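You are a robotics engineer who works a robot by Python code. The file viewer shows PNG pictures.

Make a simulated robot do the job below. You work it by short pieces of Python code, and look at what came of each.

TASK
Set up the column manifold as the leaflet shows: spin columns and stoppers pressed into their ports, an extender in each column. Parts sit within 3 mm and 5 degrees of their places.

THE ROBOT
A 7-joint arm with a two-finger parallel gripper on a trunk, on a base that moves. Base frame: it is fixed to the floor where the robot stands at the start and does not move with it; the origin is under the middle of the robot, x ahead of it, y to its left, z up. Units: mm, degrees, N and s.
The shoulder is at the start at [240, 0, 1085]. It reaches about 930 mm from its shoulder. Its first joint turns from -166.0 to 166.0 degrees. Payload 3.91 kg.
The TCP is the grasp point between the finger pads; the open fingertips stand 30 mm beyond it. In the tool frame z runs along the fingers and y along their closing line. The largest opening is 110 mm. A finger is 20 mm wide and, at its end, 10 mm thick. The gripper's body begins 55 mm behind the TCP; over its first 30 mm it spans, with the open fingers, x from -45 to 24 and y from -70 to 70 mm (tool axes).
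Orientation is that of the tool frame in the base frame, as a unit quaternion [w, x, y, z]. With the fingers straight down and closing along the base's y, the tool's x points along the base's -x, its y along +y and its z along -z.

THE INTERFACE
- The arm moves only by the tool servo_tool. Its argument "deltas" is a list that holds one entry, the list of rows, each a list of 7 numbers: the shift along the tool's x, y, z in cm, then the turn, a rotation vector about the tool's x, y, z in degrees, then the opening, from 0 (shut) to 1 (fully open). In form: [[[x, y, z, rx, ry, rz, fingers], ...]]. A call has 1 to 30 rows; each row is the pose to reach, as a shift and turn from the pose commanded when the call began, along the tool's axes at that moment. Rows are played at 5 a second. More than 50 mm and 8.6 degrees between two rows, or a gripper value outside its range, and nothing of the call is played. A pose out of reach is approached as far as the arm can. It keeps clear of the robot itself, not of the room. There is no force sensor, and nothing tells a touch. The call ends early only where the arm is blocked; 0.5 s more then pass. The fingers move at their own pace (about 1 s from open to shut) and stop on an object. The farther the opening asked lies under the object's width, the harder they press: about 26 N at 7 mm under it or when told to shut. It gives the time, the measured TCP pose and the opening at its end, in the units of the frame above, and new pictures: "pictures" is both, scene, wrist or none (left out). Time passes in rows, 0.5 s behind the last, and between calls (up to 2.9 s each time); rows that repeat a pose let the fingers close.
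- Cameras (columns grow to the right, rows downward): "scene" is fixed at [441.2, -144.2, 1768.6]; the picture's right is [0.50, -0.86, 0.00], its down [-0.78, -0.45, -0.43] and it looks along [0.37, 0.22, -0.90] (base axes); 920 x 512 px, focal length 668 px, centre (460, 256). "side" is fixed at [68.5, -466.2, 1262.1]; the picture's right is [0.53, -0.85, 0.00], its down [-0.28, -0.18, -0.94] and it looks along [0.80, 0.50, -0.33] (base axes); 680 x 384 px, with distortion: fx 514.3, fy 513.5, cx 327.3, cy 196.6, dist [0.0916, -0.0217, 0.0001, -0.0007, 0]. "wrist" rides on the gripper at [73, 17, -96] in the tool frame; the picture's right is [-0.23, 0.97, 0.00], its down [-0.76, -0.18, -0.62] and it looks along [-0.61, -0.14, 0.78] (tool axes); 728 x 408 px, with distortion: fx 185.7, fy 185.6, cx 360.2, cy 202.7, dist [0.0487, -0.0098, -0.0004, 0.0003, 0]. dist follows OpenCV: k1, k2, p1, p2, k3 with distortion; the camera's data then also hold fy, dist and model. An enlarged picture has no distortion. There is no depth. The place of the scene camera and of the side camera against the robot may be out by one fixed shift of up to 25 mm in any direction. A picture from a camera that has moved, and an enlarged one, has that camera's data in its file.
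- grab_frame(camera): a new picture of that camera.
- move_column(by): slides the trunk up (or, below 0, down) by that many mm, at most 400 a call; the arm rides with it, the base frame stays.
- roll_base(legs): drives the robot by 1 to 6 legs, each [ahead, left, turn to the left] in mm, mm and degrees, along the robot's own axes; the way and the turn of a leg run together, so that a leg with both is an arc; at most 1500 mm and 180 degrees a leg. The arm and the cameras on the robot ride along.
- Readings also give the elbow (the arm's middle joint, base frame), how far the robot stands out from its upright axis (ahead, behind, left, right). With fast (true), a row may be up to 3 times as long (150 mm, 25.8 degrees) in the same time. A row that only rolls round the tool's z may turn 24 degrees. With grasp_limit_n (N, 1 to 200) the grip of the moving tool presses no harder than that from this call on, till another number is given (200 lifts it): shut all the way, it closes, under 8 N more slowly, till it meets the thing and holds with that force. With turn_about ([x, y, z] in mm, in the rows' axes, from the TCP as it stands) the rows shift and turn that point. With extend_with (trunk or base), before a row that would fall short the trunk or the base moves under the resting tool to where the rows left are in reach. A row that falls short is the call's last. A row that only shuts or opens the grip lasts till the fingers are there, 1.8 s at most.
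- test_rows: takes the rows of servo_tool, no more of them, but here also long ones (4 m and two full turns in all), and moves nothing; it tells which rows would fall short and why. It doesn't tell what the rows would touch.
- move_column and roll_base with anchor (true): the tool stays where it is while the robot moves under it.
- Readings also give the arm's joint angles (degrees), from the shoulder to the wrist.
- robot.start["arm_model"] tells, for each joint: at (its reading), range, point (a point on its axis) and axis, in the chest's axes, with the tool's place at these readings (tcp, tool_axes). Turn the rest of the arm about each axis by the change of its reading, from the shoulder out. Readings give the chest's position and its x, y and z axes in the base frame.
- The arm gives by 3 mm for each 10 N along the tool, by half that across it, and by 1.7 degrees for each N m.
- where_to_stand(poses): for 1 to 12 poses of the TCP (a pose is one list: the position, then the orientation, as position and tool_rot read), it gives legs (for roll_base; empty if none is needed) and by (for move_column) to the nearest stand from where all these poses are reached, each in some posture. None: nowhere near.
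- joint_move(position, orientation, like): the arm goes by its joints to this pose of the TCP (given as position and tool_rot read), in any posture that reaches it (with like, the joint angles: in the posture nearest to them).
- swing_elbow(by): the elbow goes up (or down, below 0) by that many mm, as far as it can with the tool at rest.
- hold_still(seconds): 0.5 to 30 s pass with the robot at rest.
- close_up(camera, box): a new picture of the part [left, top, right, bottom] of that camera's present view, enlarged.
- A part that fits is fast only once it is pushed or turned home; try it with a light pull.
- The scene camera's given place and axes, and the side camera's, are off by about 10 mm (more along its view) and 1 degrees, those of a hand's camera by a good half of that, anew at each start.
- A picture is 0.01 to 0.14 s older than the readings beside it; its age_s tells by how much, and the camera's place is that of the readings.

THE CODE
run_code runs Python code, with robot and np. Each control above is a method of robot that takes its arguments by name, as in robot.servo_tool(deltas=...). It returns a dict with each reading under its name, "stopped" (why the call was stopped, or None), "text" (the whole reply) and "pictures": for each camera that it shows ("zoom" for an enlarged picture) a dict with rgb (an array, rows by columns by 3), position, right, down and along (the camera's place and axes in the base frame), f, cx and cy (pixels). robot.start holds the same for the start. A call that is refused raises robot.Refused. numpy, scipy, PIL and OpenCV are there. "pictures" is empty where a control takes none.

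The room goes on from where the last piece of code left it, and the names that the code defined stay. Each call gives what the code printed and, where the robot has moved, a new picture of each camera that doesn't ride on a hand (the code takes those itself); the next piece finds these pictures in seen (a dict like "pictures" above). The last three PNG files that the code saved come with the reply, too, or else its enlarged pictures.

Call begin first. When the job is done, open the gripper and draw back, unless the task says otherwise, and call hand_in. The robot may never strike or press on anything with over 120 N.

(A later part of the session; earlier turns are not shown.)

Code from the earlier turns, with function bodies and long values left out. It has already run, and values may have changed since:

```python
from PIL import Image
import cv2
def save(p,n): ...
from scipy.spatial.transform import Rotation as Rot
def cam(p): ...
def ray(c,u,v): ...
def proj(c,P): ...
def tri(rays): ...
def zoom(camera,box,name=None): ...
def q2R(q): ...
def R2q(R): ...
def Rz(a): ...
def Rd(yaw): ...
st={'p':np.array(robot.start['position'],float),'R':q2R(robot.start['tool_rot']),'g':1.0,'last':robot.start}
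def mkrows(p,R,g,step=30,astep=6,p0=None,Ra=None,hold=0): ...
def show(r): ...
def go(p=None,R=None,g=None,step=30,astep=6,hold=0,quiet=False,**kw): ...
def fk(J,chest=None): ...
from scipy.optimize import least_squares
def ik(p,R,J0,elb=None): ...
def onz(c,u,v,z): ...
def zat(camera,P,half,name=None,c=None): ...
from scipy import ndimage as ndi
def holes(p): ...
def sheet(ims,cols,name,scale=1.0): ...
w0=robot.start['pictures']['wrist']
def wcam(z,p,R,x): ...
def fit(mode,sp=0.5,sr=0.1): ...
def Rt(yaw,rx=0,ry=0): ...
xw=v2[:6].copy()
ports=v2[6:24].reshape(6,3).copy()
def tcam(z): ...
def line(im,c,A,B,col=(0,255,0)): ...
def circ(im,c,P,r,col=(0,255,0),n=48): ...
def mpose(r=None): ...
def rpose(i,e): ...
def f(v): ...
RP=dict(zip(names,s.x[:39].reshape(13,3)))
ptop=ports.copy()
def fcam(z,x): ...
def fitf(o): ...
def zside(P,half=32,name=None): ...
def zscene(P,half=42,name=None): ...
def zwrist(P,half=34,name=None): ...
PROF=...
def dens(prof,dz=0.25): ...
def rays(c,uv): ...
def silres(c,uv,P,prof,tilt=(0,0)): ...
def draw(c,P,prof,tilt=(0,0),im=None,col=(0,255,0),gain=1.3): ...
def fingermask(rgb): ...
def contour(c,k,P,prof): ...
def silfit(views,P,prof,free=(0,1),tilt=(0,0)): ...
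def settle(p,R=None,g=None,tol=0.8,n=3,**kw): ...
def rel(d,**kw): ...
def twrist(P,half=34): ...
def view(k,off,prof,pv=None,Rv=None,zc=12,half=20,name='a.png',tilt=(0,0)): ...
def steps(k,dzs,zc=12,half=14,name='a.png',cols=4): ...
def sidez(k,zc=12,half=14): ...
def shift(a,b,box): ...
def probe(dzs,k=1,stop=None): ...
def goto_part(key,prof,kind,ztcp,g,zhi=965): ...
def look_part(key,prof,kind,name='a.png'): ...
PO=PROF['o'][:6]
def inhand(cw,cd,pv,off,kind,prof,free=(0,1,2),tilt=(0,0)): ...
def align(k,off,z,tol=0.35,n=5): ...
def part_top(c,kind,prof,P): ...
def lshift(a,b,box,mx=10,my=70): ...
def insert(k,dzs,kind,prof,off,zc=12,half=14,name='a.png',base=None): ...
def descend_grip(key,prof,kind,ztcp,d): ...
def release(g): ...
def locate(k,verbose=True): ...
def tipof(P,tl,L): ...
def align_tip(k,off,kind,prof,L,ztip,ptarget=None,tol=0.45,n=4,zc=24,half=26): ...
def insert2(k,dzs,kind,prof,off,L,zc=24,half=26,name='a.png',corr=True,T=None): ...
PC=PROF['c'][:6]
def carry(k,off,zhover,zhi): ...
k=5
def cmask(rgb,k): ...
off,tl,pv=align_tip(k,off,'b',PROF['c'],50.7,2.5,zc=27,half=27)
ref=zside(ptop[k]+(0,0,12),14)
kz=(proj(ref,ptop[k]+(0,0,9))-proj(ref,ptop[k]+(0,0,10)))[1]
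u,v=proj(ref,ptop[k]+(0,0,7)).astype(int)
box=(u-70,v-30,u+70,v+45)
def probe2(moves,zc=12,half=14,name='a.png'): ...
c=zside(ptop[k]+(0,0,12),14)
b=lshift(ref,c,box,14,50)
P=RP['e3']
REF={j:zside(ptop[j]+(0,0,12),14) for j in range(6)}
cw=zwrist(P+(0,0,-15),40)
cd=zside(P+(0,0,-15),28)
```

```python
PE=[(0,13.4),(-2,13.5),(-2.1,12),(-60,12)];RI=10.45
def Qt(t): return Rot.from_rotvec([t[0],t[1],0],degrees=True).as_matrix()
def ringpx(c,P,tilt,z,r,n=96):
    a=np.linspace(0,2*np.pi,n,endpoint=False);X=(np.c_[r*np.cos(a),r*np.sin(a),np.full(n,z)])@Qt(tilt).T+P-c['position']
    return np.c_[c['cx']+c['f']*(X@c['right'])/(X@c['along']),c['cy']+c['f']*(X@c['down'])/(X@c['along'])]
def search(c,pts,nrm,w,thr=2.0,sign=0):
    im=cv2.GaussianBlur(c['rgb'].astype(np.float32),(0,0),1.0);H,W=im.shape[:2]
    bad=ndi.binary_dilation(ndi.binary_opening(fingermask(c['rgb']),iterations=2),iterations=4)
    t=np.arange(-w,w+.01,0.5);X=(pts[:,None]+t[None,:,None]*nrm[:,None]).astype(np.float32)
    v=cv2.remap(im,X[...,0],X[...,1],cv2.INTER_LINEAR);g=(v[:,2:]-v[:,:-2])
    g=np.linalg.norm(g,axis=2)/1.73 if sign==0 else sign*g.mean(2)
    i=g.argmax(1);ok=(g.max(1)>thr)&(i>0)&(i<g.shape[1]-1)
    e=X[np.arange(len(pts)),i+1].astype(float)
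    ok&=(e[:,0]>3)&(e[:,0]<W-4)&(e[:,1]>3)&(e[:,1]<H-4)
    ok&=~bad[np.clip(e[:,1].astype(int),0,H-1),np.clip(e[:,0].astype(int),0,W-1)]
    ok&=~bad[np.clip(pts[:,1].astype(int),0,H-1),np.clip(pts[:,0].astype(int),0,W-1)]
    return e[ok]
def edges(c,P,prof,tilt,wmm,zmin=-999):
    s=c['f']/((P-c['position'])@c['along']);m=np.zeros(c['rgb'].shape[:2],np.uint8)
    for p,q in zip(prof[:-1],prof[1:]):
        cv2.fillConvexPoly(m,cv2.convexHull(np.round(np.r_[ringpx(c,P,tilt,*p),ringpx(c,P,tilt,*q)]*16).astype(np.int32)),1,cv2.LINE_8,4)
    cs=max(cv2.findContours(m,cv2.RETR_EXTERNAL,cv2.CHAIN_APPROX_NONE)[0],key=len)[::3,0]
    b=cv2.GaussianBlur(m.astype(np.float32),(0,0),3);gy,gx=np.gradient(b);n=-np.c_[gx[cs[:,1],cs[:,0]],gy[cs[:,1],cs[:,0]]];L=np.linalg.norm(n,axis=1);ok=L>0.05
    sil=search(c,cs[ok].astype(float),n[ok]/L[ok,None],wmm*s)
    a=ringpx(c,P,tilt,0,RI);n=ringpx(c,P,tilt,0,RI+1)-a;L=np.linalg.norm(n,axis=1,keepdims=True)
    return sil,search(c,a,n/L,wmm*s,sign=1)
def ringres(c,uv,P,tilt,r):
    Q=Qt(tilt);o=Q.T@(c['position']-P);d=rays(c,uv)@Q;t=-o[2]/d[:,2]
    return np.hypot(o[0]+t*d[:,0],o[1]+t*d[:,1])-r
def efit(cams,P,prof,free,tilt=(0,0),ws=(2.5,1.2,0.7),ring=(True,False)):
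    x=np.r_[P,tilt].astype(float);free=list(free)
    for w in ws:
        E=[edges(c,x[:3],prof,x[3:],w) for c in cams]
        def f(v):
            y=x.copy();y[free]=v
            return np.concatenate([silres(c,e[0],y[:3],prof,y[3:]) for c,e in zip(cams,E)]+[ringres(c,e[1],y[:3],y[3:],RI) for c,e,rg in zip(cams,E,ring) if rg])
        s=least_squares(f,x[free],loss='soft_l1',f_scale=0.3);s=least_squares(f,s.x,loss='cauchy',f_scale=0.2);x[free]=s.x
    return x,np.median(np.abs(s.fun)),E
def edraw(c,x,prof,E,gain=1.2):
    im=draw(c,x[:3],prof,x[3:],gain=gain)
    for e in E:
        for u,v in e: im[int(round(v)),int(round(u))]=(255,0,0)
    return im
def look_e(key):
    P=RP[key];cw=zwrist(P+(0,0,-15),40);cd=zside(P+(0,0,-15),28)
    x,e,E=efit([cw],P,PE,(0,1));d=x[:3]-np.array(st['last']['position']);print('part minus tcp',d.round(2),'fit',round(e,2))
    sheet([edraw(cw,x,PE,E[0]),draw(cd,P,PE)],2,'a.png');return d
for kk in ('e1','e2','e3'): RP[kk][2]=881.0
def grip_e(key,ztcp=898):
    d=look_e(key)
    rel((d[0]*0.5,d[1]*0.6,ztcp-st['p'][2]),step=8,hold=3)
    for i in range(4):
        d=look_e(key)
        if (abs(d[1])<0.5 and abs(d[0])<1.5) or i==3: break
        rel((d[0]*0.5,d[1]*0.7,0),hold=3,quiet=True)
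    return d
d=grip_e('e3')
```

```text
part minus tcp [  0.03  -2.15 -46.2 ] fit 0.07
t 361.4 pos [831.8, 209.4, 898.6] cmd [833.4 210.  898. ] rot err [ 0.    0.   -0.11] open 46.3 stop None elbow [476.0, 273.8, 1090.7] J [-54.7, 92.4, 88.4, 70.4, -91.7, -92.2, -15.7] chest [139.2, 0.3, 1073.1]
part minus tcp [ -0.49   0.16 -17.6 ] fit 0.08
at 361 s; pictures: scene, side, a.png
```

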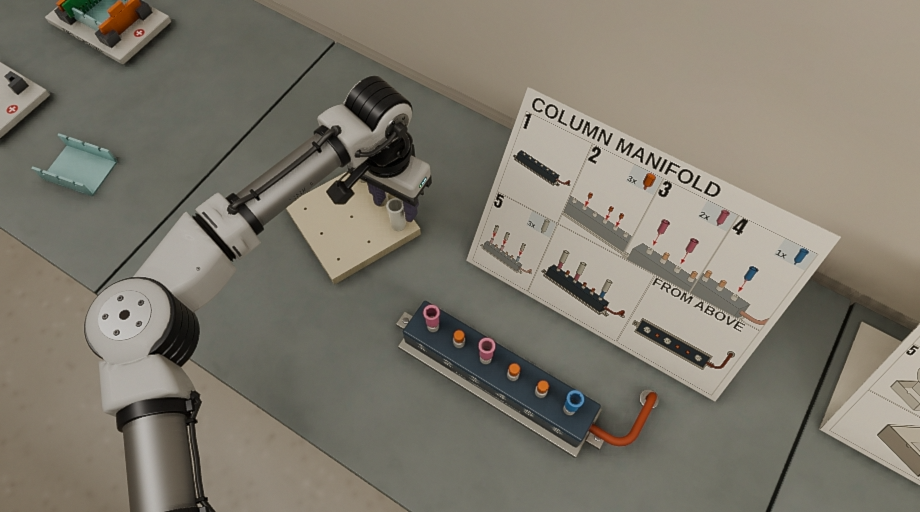

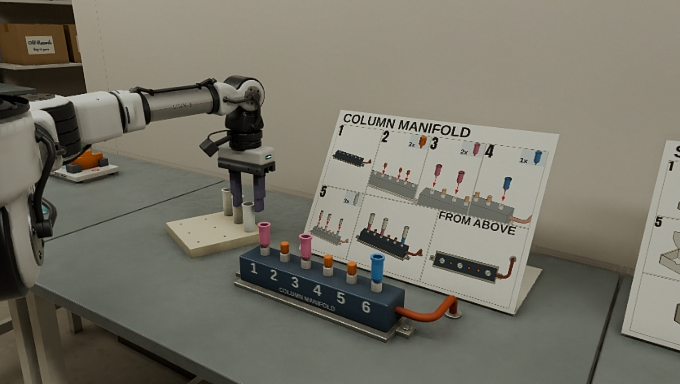

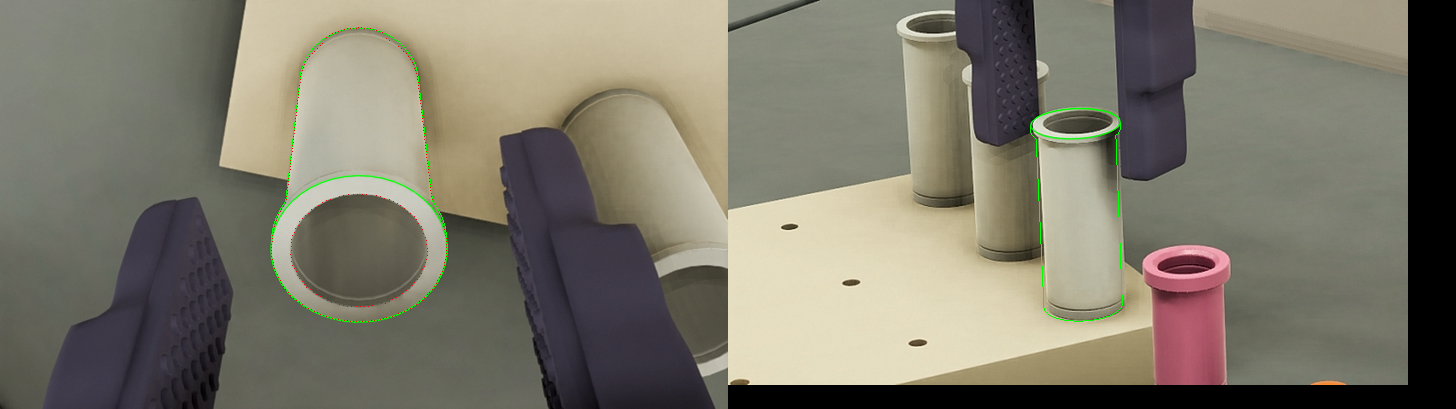

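```python
k=5;off=np.array([d[0],0,-17.3])
r=go(g=0.0,hold=4)
rel((0,0,20),step=4,quiet=True)
go((st['p'][0],st['p'][1],1040),step=20,quiet=True)
go((740,120,1040),step=25,quiet=True)
go((ports[k][0]-off[0],ports[k][1],1040),step=25,quiet=True)
go((ports[k][0]-off[0],ports[k][1],1018),step=8,hold=3)
pv,Rv,_=locate(k)
def grab2(k,pv,Rv,zc=75,half=42):
    z=zat('wrist',pv+(0,0,-45),42,c=wcam(w0,pv,Rv,xw));cw=wcam(z,pv,Rv,xw);cw['rgb']=z['rgb'];return cw,zside(ptop[k]+(0,0,zc),half)
cw,cd=grab2(k,pv,Rv,85,42);cd2=zside(ptop[k]+(0,0,58),18)
sheet([draw(cw,pv+off,PE,gain=1),draw(cd,pv+off,PE,gain=1.2),cw['rgb'],cd2['rgb']],2,'a.png')
print(cd2['f']/((ptop[k]+(0,0,60)-cd2['position'])@cd2['along']),proj(cd2,pv+off+(0,0,-60)),proj(cd2,pv+off+(0,0,-70)),proj(cd2,ptop[k]+(0,0,42.6)))
```

```text
t 363.2 pos [831.7, 209.4, 898.6] cmd [833.4 210.  898. ] rot err [ 0.    0.   -0.11] open 26.0 stop None elbow [475.3, 271.9, 1089.3] J [-54.7, 92.4, 88.4, 70.4, -91.7, -92.2, -15.7] chest [139.2, 0.3, 1073.1]
t 372.2 pos [693.1, -156.5, 1018.3] cmd [ 692.8 -156.9 1018. ] rot err [-0.11  0.   -0.11] open 26.0 stop None elbow [540.6, 168.5, 1184.9] J [-35.1, 106.7, 81.3, 103.4, -108.2, -94.2, -70.2] chest [140.4, -0.5, 1077.7]
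holes [] sil [3, 4, 5] corr [ 0.42 -1.14  0.51 -0.05  0.07 -0.2 ] res 0.27
7.21983262548479 [401.34823811  56.20184063] [398.157292   122.39578357] [385.81072399 239.56751806]
at 372 s; pictures: scene, side, a.png
```

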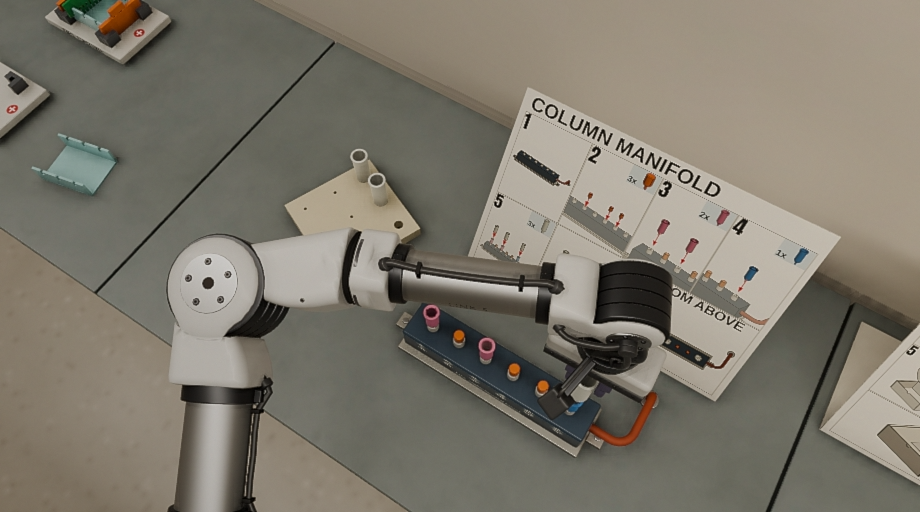

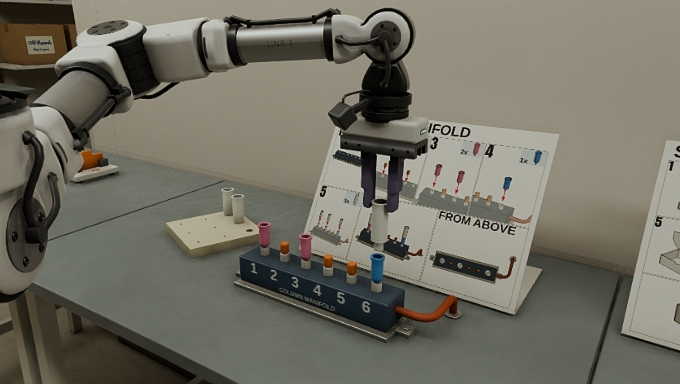

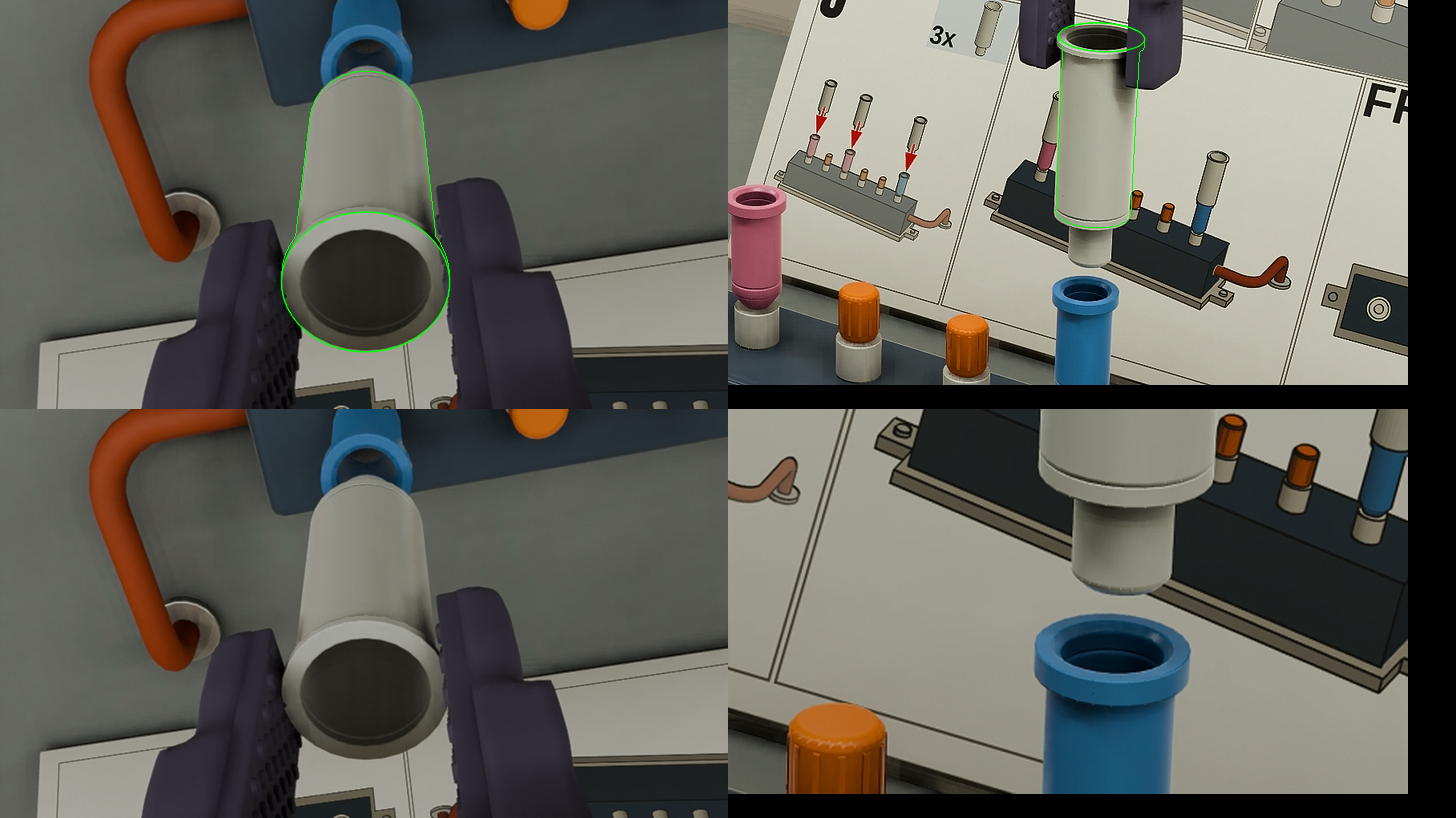

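```python
PEf=[(0,13.4),(-2,13.5),(-2.1,12),(-60,12),(-60.1,6.95),(-74.5,6.95),(-76,5.8)]
def withport(prof,h): return prof+[(-h-0.05,7.7),(-h-0.5,8),(-h-14,8)]
LM={j:(withport(PO,18.45),18.45) for j in (1,3,4)};LM.update({j:(withport(PC,42.6),42.6) for j in (0,2,5)})
def smask(c,P,prof,tilt=(0,0)):
    m=np.zeros(c['rgb'].shape[:2],np.uint8)
    for p,q in zip(prof[:-1],prof[1:]):
        cv2.fillConvexPoly(m,cv2.convexHull(np.round(np.r_[ringpx(c,P,tilt,*p),ringpx(c,P,tilt,*q)]*16).astype(np.int32)),1,cv2.LINE_8,4)
    return m>0
def locate2(k,off,verbose=False):
    pm,R=mpose();wc=wcam(w0,pm,R,xw);Z={}
    for j in range(6):
        if abs(j-k)<=2: Z[j]=zat('wrist',ptop[j]+(0,0,LM[j][1]*0.5),34,c=wc)
    v=np.zeros(6)
    def C(z,v):
        c=wcam(z,pm+v[:3],Rot.from_rotvec(v[3:],degrees=True).as_matrix()@R,xw);c['rgb']=z['rgb'];return c
    for w in (3,1.4,0.8):
        E={}
        for j,z in Z.items():
            c=C(z,v);prof,h=LM[j];e=edges(c,ptop[j]+(0,0,h),prof,(0,0),w)[0]
            if off is not None and len(e):
                m=ndi.binary_dilation(smask(c,pm+v[:3]+off,PEf),iterations=12);e=e[~m[e[:,1].astype(int),e[:,0].astype(int)]]
            if len(e)>20: E[j]=e[::2]
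        f=lambda v:np.r_[np.concatenate([silres(C(Z[j],v),e,ptop[j]+(0,0,LM[j][1]),LM[j][0])/0.5 for j,e in E.items()]),v[:3]/1.0,v[3:]/0.15]
        s=least_squares(f,v,loss='soft_l1');v=s.x
    if verbose:
        print('landmarks',{j+1:len(e) for j,e in E.items()},'corr',v.round(2),'res',(np.median(np.abs(s.fun[:-6]))*.5).round(2))
        sheet([edraw(C(Z[j],v),np.r_[ptop[j]+(0,0,LM[j][1]),0,0],LM[j][0],[E[j]]) for j in E],2,'c.png')
    return pm+v[:3],Rot.from_rotvec(v[3:],degrees=True).as_matrix()@R
def emeas(k,off,tl=(0,0),verbose=False,prof=None):
    prof=PEf if prof is None else prof
    pv,Rv=locate2(k,off,verbose);cw,cd=grab2(k,pv,Rv,75,42)
    x,e,E=efit([cw,cd],pv+off,prof,(0,1,2,3,4),tl)
    sheet([edraw(cw,x,prof,E[0]),edraw(cd,x,prof,E[1][:1])],2,'a.png')
    return pv,x,e
def ealign(k,off,ztip=2.5,n=4,tol=0.45):
    T=ptop[k]+(0,0,42.6);tl=(0,0)
    for i in range(n+1):
        pv,x,res=emeas(k,off,tl,verbose=(i==0));off=x[:3]-pv;tl=x[3:]
        e=T+(0,0,ztip)-tipof(x[:3],tl,76);print('in hand',off.round(2),'tilt',tl.round(1),'res %.2f'%res,'tip err',e.round(2),'cmd',st['p'].round(1),'vis',pv.round(1))
        if (np.abs(e[:2]).max()<tol and abs(e[2])<1.2) or i==n: break
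        rel(e*(0.9 if i==0 else 0.65),step=4,hold=3,quiet=True)
    c=zside(T+(0,0,5),14);im=np.clip(c['rgb']*1.2,0,255).astype(np.uint8);Image.fromarray(im).save('b.png')
    return off,tl
off,tl=ealign(k,off,ztip=3.0)
```

```text
landmarks {4: 52, 5: 50, 6: 51} corr [ 0.79 -0.8  -0.22 -0.07 -0.06 -0.06] res 0.06
in hand [ -0.22  -0.02 -17.75] tilt [0.2 0.4] res 0.06 tip err [-0.76  0.07 -7.63] cmd [ 692.8 -156.9 1018. ] vis [ 693.9 -157.3 1018.1]
in hand [ -0.43   0.05 -17.48] tilt [0.1 0.3] res 0.08 tip err [ 0.42  0.8  -1.25] cmd [ 692.1 -156.9 1011.1] vis [ 692.7 -157.9 1011.4]
in hand [ -0.4    0.04 -17.54] tilt [0.2 0.3] res 0.08 tip err [-0.5   0.26 -0.15] cmd [ 692.4 -156.4 1010.3] vis [ 693.7 -157.5 1010.4]
in hand [ -0.48   0.05 -17.42] tilt [0.2 0.3] res 0.09 tip err [ 0.05 -0.56 -0.19] cmd [ 692.1 -156.2 1010.2] vis [ 693.1 -156.7 1010.3]
in hand [ -0.44   0.05 -17.45] tilt [0.2 0.3] res 0.09 tip err [ 0.96 -0.03 -0.2 ] cmd [ 692.1 -156.6 1010.1] vis [ 692.2 -157.2 1010.3]
at 376 s; pictures: scene, side, c.png, a.png, b.png
```

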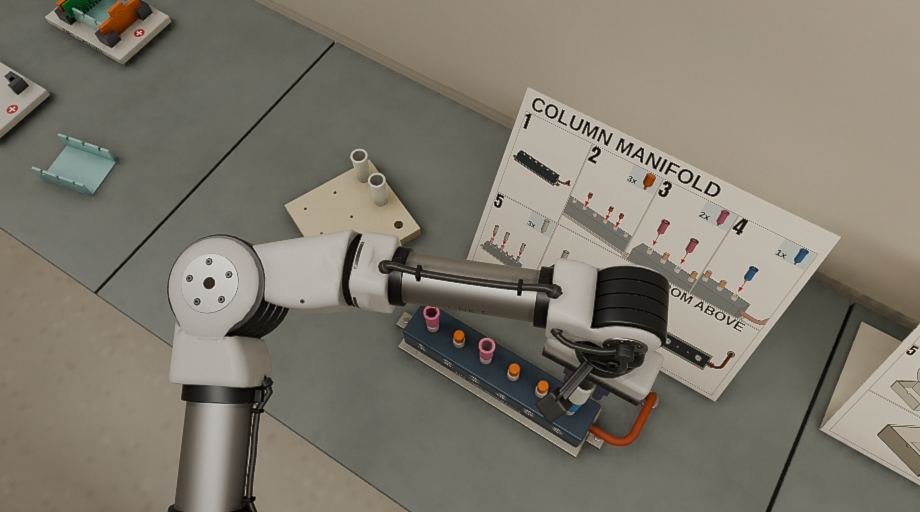

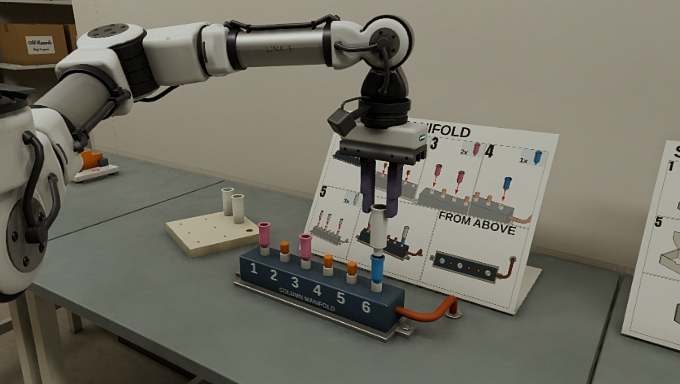

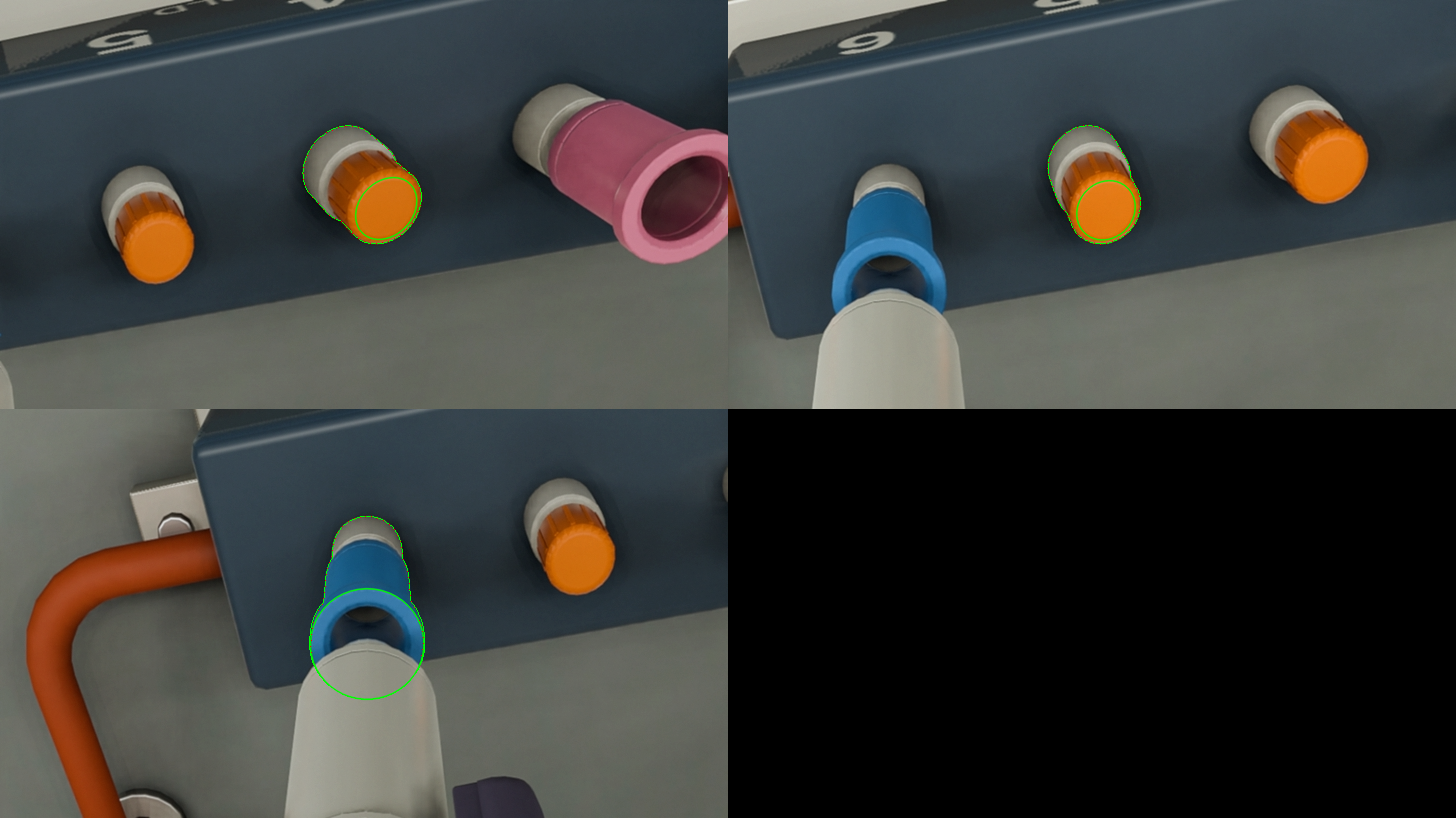

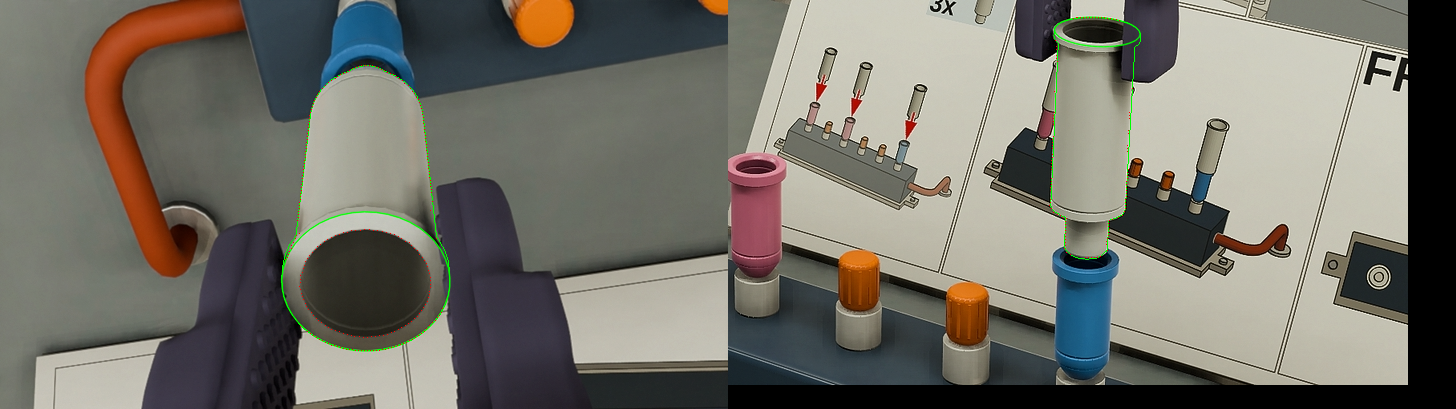

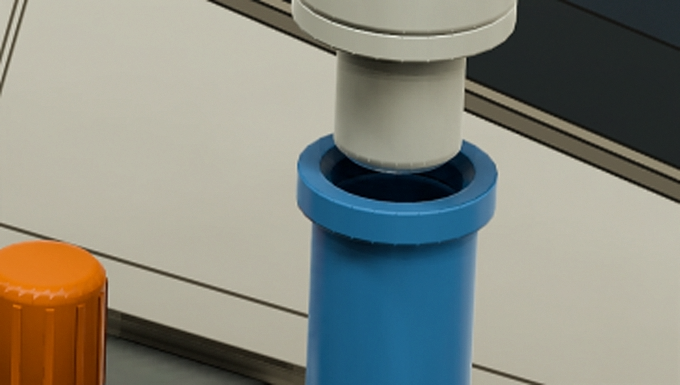

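```python
def check_seated(js=range(6)):
    out=[]
    for j in js:
        c=zside(ptop[j]+(0,0,12),14);u,v=proj(c,ptop[j]+(0,0,7)).astype(int)
        kz=(proj(c,ptop[j]+(0,0,9))-proj(c,ptop[j]+(0,0,10)))[1]
        b=lshift(REF[j],c,(u-52,v-30,u+52,v+36),12,20);out.append('%d: du %d dz %.2f'%(j+1,b[0],-b[1]/kz))
    return ' | '.join(out)
def einsert(k,dzs,off,corr=True,name='b.png'):
    T=ptop[k]+(0,0,42.6);tl=(0,0);ims=[];lat=np.zeros(2);tot=np.zeros(2);out=[]
    for dz in dzs:
        r=rel((lat[0],lat[1],dz),step=1.5,hold=2,quiet=True)
        h=st['p'][2]+off[2]-T[2]
        pv,x,res=emeas(k,off,tl,prof=PEf if h>76 else PE);tl=x[3:]
        print('cmd',st['p'].round(1),'vis',pv.round(1),'lag %.2f'%(pv[2]-st['p'][2]),'| top',(x[:3]-T).round(2),'tilt',tl.round(1),'res %.2f'%res,check_seated([k]),r['opening'],r['stopped'] or '')
        out.append((st['p'][2],pv[2],x[2]-T[2]))
        if corr:
            lat=np.clip(0.35*(T[:2]-x[:2]),-0.3,0.3);lat=np.clip(tot+lat,-0.8,0.8)-tot;tot=tot+lat
        c=zside(T+(0,0,5),14);ims.append(np.clip(c['rgb'][:,240:540]*1.3,0,255).astype(np.uint8))
        if r['stopped'] or np.abs(tl).max()>3 or (x[2]-T[2]>62 and pv[2]-st['p'][2]>2.8): print('halt');break
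    sheet(ims[-10:],5,name);return out
rel((0.3,0.1,0),quiet=True)
o=einsert(k,[-2,-2,-2,-3,-3,-3,-2,-1.5,-1.5],off)
```

```text
cmd [ 692.4 -156.5 1008.1] vis [ 692.4 -157.2 1009.1] lag 0.96 | top [-0.53 -0.19 78.08] tilt [0.2 0.2] res 0.09 6: du 0 dz 0.00 26.0 
cmd [ 692.6 -156.4 1006.1] vis [ 692.4 -157.2 1005.2] lag -0.86 | top [-0.53 -0.12 74.23] tilt [0.2 0.2] res 0.09 6: du 0 dz -0.00 26.0 
cmd [ 692.8 -156.3 1004.1] vis [ 693.3 -156.7 1004.1] lag -0.03 | top [ 0.36  0.32 73.09] tilt [0.1 0.2] res 0.10 6: du 0 dz 0.02 26.0 
cmd [ 692.7 -156.5 1001.1] vis [ 692.7 -156.9 1000.8] lag -0.28 | top [-0.18  0.12 69.76] tilt [0.1 0.2] res 0.09 6: du 0 dz -0.00 26.0 
cmd [ 692.7 -156.5  998.1] vis [ 692.6 -156.9  997.7] lag -0.40 | top [-0.2   0.08 66.61] tilt [0.2 0.2] res 0.09 6: du 0 dz -0.00 26.0 
cmd [ 692.8 -156.5  995.1] vis [ 692.2 -157.2  995.9] lag 0.80 | top [-0.56 -0.19 64.7 ] tilt [0.2 0.4] res 0.10 6: du 0 dz -0.02 26.0 
cmd [ 693.  -156.5  993.1] vis [ 693.2 -157.6  992.8] lag -0.29 | top [ 0.43 -0.57 61.61] tilt [0.2 0.7] res 0.09 6: du 0 dz -0.00 26.0 
cmd [ 692.8 -156.3  991.6] vis [ 692.6 -156.8  991.8] lag 0.21 | top [-0.2   0.21 60.75] tilt [0.1 0.5] res 0.09 6: du 0 dz -0.00 26.0 
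cmd [ 692.9 -156.3  990.1] vis [ 692.7 -156.9  991.7] lag 1.60 | top [-0.14  0.1  60.6 ] tilt [0.2 0.5] res 0.10 6: du 0 dz 0.01 26.0
at 385 s; pictures: scene, side, a.png, b.png
```

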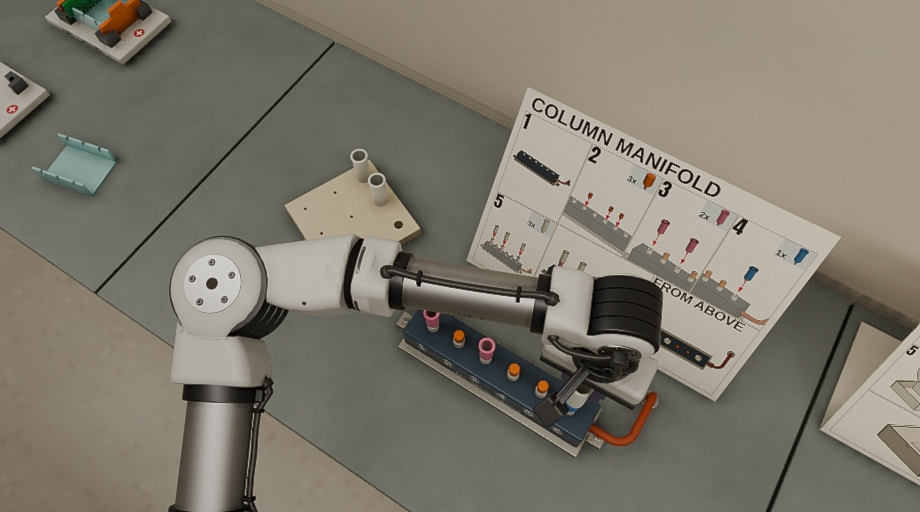

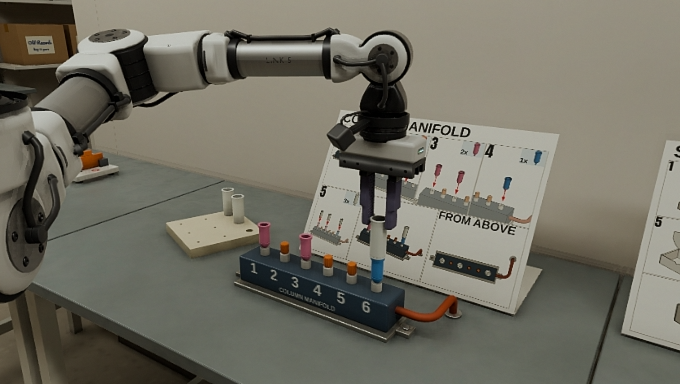

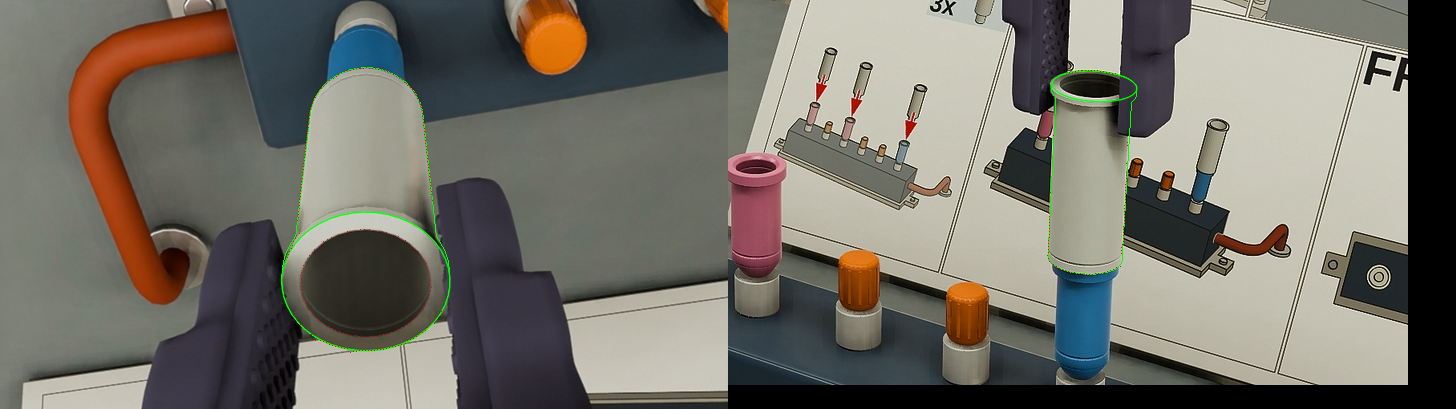

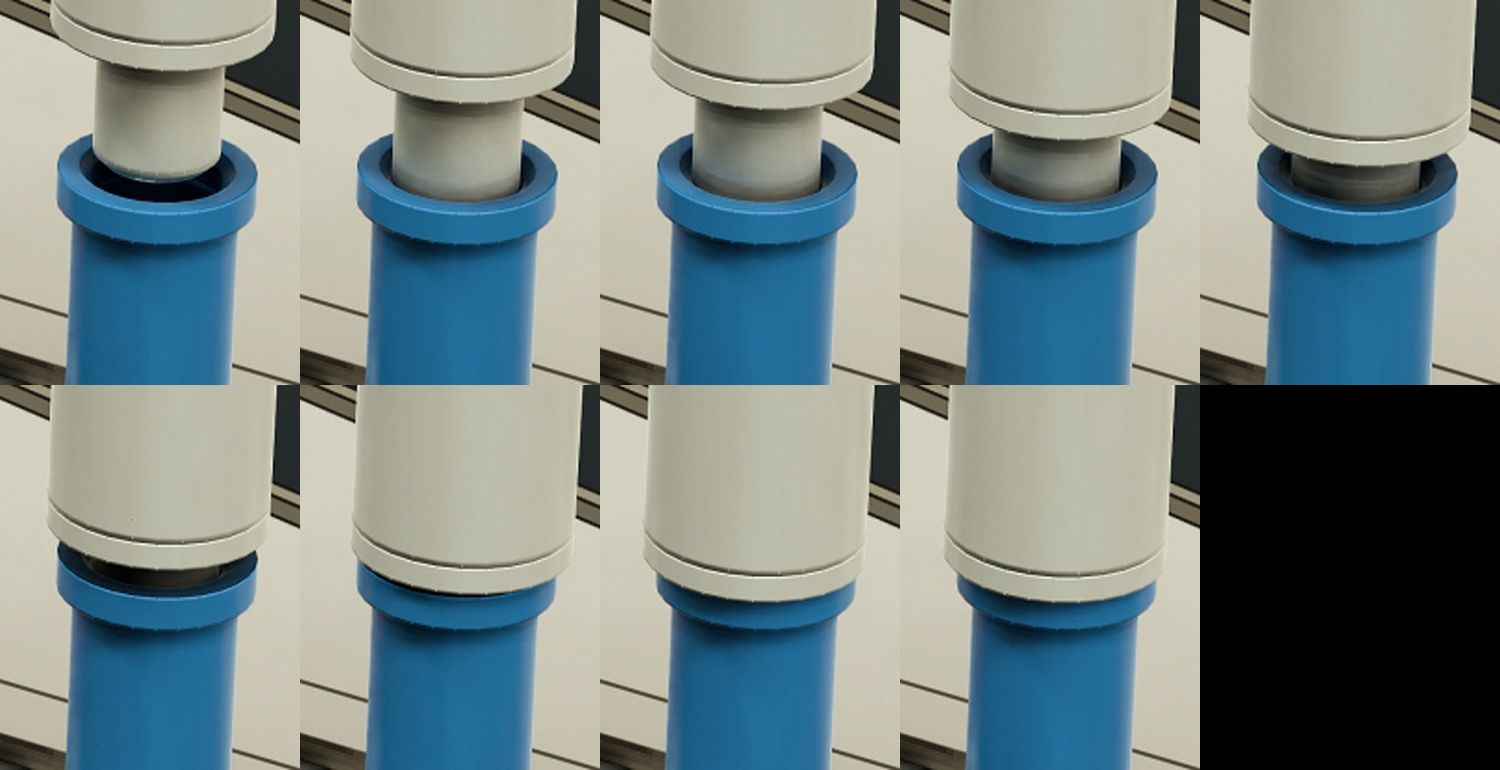

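```python
EREF={}
def eprobe(k,dzs,newref=True):
    T=ptop[k]+(0,0,42.6)
    if newref: EREF[k]=zside(T+(0,0,5),14)
    ref=EREF[k];kz=(proj(ref,T+(0,0,9))-proj(ref,T+(0,0,10)))[1];u,v=proj(ref,T+(0,0,0.5)).astype(int);box=(u-75,v-25,u+75,v+34)
    ims=[];res=[]
    for dz in dzs:
        r=rel((0,0,dz),step=1.5,hold=2,quiet=True);c=zside(T+(0,0,5),14);b=lshift(ref,c,box,12,40);pv,_=locate2(k,off)
        print('cmd',st['p'].round(1),'vis',pv.round(1),'lag %.2f'%(pv[2]-st['p'][2]),'extender dz %.2f du %d'%(-b[1]/kz,b[0]),'| column',check_seated([k]),r['stopped'] or '');res.append(-b[1]/kz)
        ims.append(np.clip(c['rgb'][:,240:540]*1.3,0,255).astype(np.uint8))
    sheet(ims,5,'b.png');return res
res=eprobe(k,[-2,-2,5.3,0.8,0.8])
```

```text
cmd [ 692.9 -156.3  988.1] vis [ 692.5 -156.9  991.6] lag 3.53 extender dz -0.10 du 0 | column 6: du 0 dz 0.00 
cmd [ 692.9 -156.3  986.1] vis [ 692.4 -156.9  991.7] lag 5.59 extender dz -0.16 du -1 | column 6: du 0 dz -0.02 
cmd [ 692.9 -156.3  991.4] vis [ 693.2 -156.5  991.7] lag 0.30 extender dz 0.51 du 1 | column 6: du 0 dz 0.02 
cmd [ 692.9 -156.3  992.2] vis [ 693.3 -156.4  991.7] lag -0.54 extender dz 0.50 du 1 | column 6: du 0 dz 0.02 
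cmd [ 692.9 -156.3  993. ] vis [ 693.3 -156.5  992. ] lag -0.97 extender dz 0.74 du 1 | column 6: du 0 dz 0.01
at 390 s; pictures: scene, side, b.png
```

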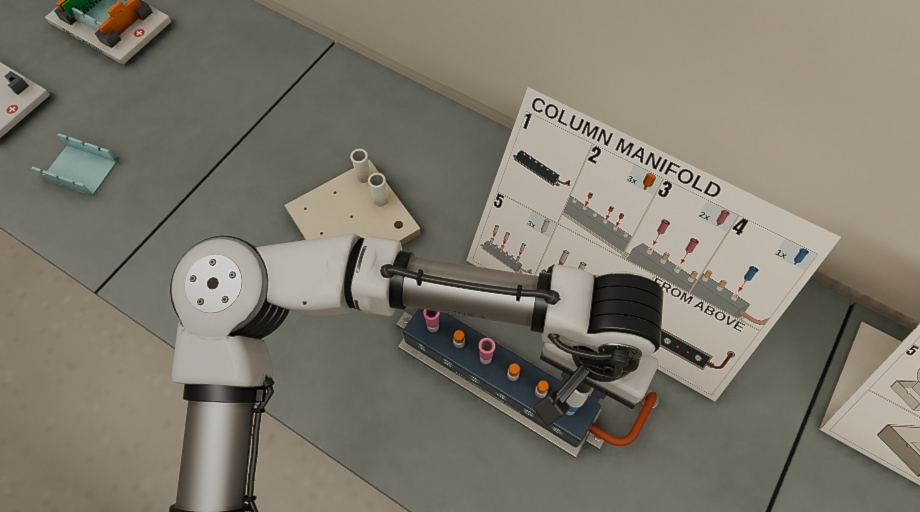

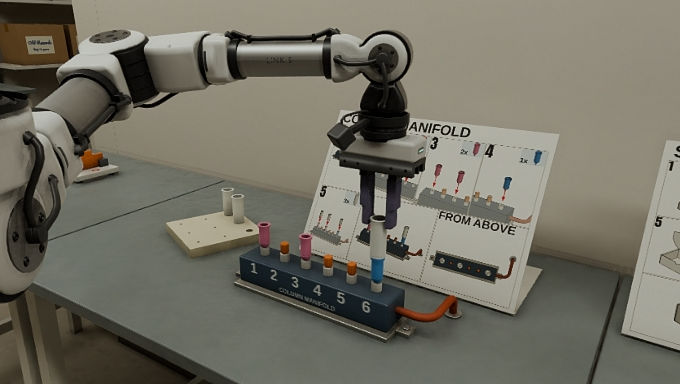

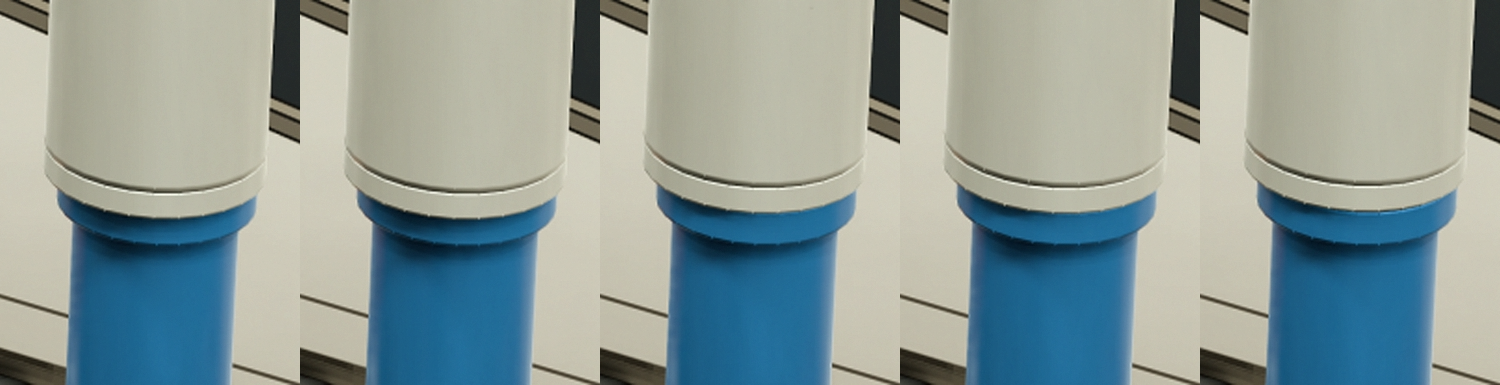

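```python
res=eprobe(k,[0.6,0.6],newref=False)
```

```text
cmd [ 692.9 -156.3  993.6] vis [ 693.3 -156.5  992.1] lag -1.50 extender dz 0.88 du 1 | column 6: du 0 dz 0.01 
cmd [ 692.9 -156.3  994.2] vis [ 692.5 -157.   993.3] lag -0.90 extender dz 1.67 du 2 | column 6: du 0 dz -0.00
at 391 s; pictures: scene, side, b.png
```

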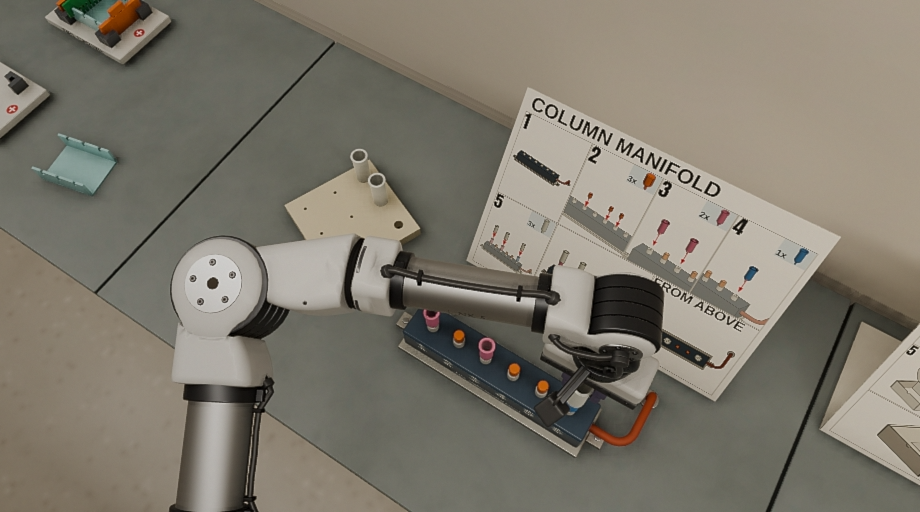

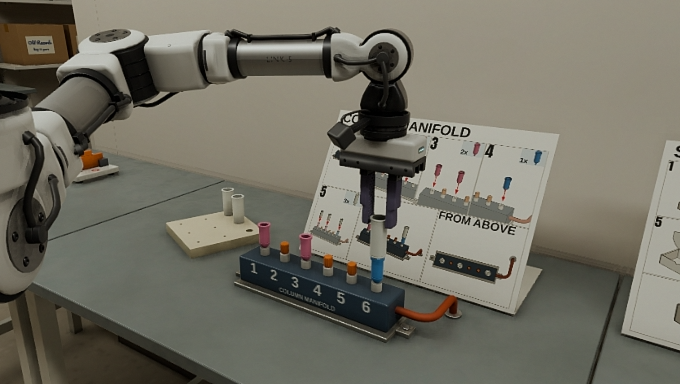

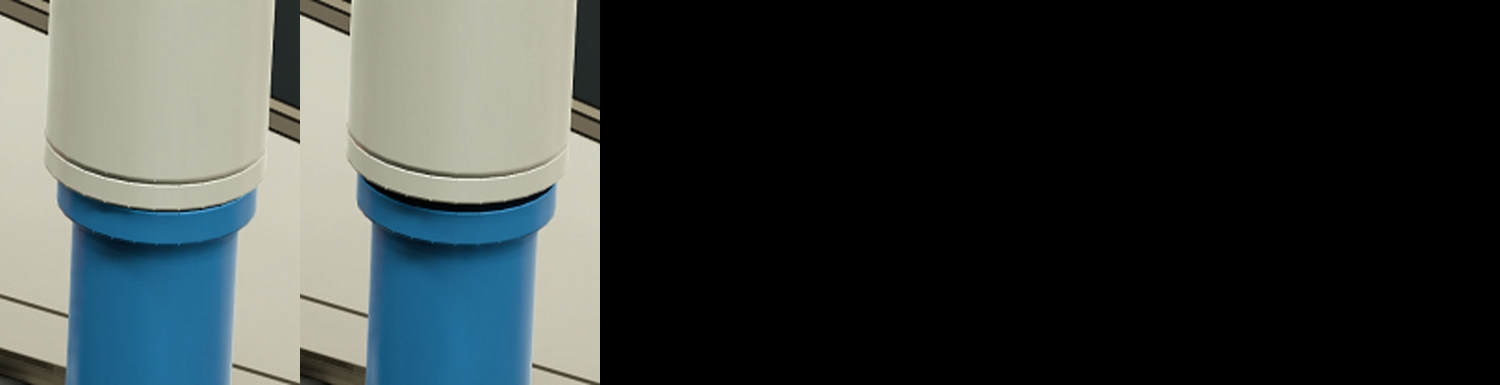

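```python
rel((0,0,7),step=2,hold=1,quiet=True);rel((0,0,-7),step=2,hold=1,quiet=True)
res=eprobe(k,[-2,-2,-3,-2,-2,-2],newref=False)
```

```text
cmd [ 692.9 -156.3  992.2] vis [ 693.3 -157.3  992.8] lag 0.60 extender dz 1.36 du 9 | column 6: du 0 dz 0.01 
cmd [ 692.9 -156.3  990.2] vis [ 692.9 -157.1  991.6] lag 1.43 extender dz 0.15 du 5 | column 6: du 0 dz -0.01 
cmd [ 692.9 -156.3  987.2] vis [ 692.9 -157.1  991.6] lag 4.36 extender dz 0.11 du 3 | column 6: du -1 dz -0.02 
cmd [ 692.9 -156.3  985.2] vis [ 693.3 -157.1  991.5] lag 6.34 extender dz 0.15 du 5 | column 6: du 0 dz -0.03 
cmd [ 692.9 -156.3  983.2] vis [ 693.4 -157.1  991.3] lag 8.08 extender dz 0.16 du 5 | column 6: du 0 dz -0.02 
cmd [ 692.9 -156.3  981.2] vis [ 693.5 -157.1  989.7] lag 8.54 extender dz 0.21 du 5 | column 6: du 1 dz -0.01
at 399 s; pictures: scene, side, b.png
```

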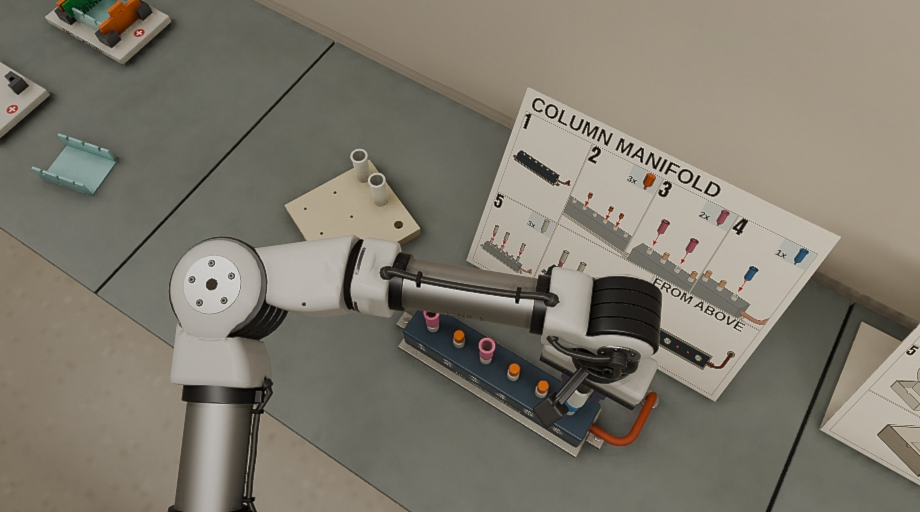

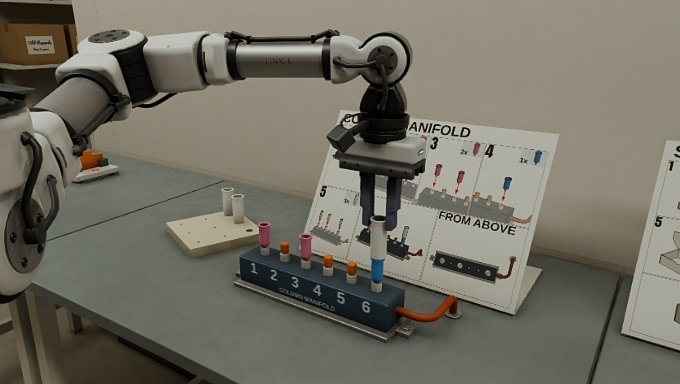

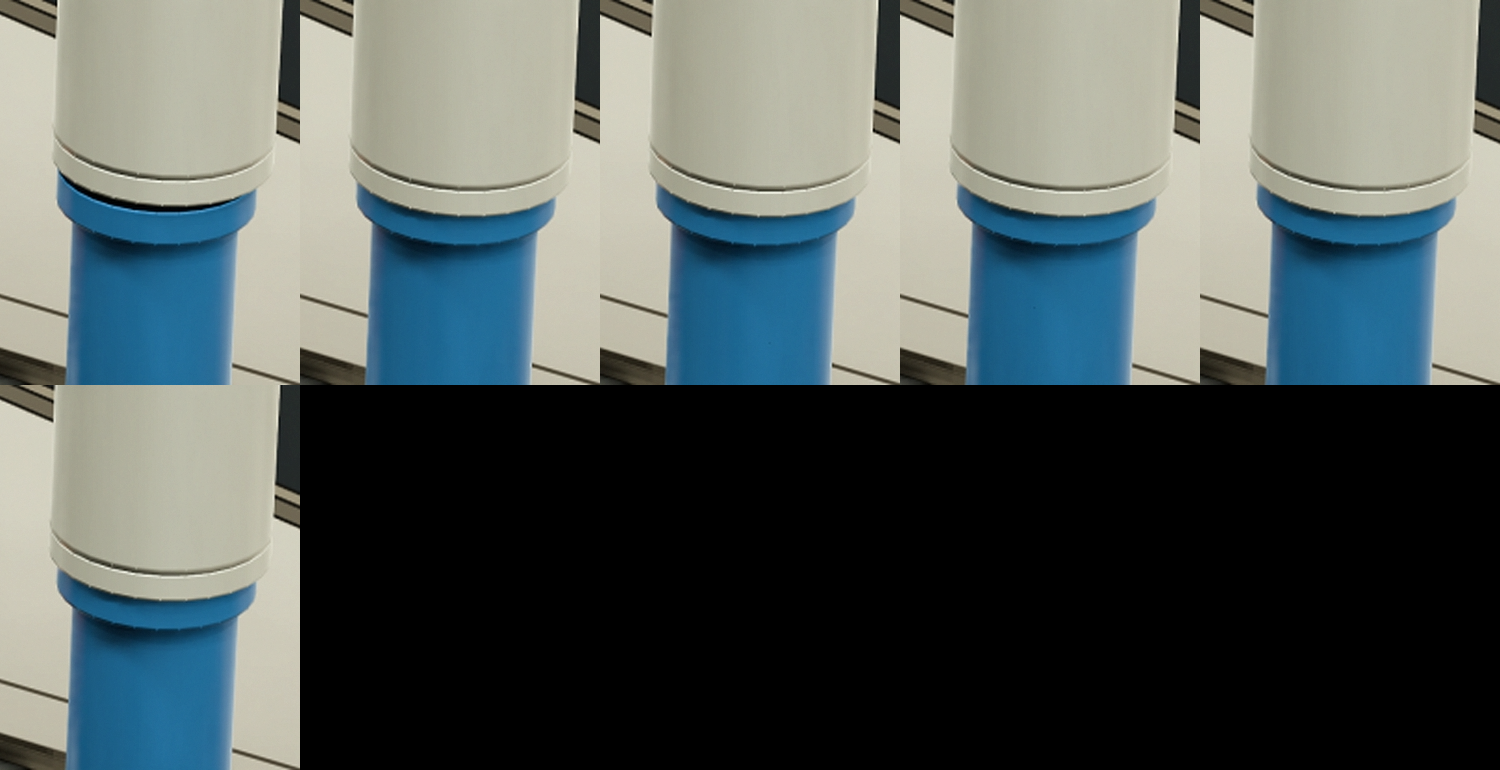

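```python
res=eprobe(k,[6,2,0.8,0.7,0.7],newref=False)
```

```text
cmd [ 692.9 -156.3  987.2] vis [ 693.2 -157.2  989.8] lag 2.65 extender dz 0.20 du 5 | column 6: du 1 dz -0.01 
cmd [ 692.9 -156.3  989.2] vis [ 693.4 -157.   990. ] lag 0.84 extender dz 0.46 du 5 | column 6: du 1 dz 0.01 
cmd [ 692.9 -156.3  990. ] vis [ 692.8 -156.3  990.3] lag 0.29 extender dz 0.45 du -4 | column 6: du -5 dz -0.13 
cmd [ 692.9 -156.3  990.7] vis [ 692.8 -156.2  990.4] lag -0.34 extender dz 0.58 du -5 | column 6: du -7 dz -0.03 
cmd [ 692.9 -156.3  991.4] vis [ 692.9 -156.2  991.5] lag 0.14 extender dz 1.67 du -3 | column 6: du -7 dz 1.08
at 403 s; pictures: scene, side, b.png
```

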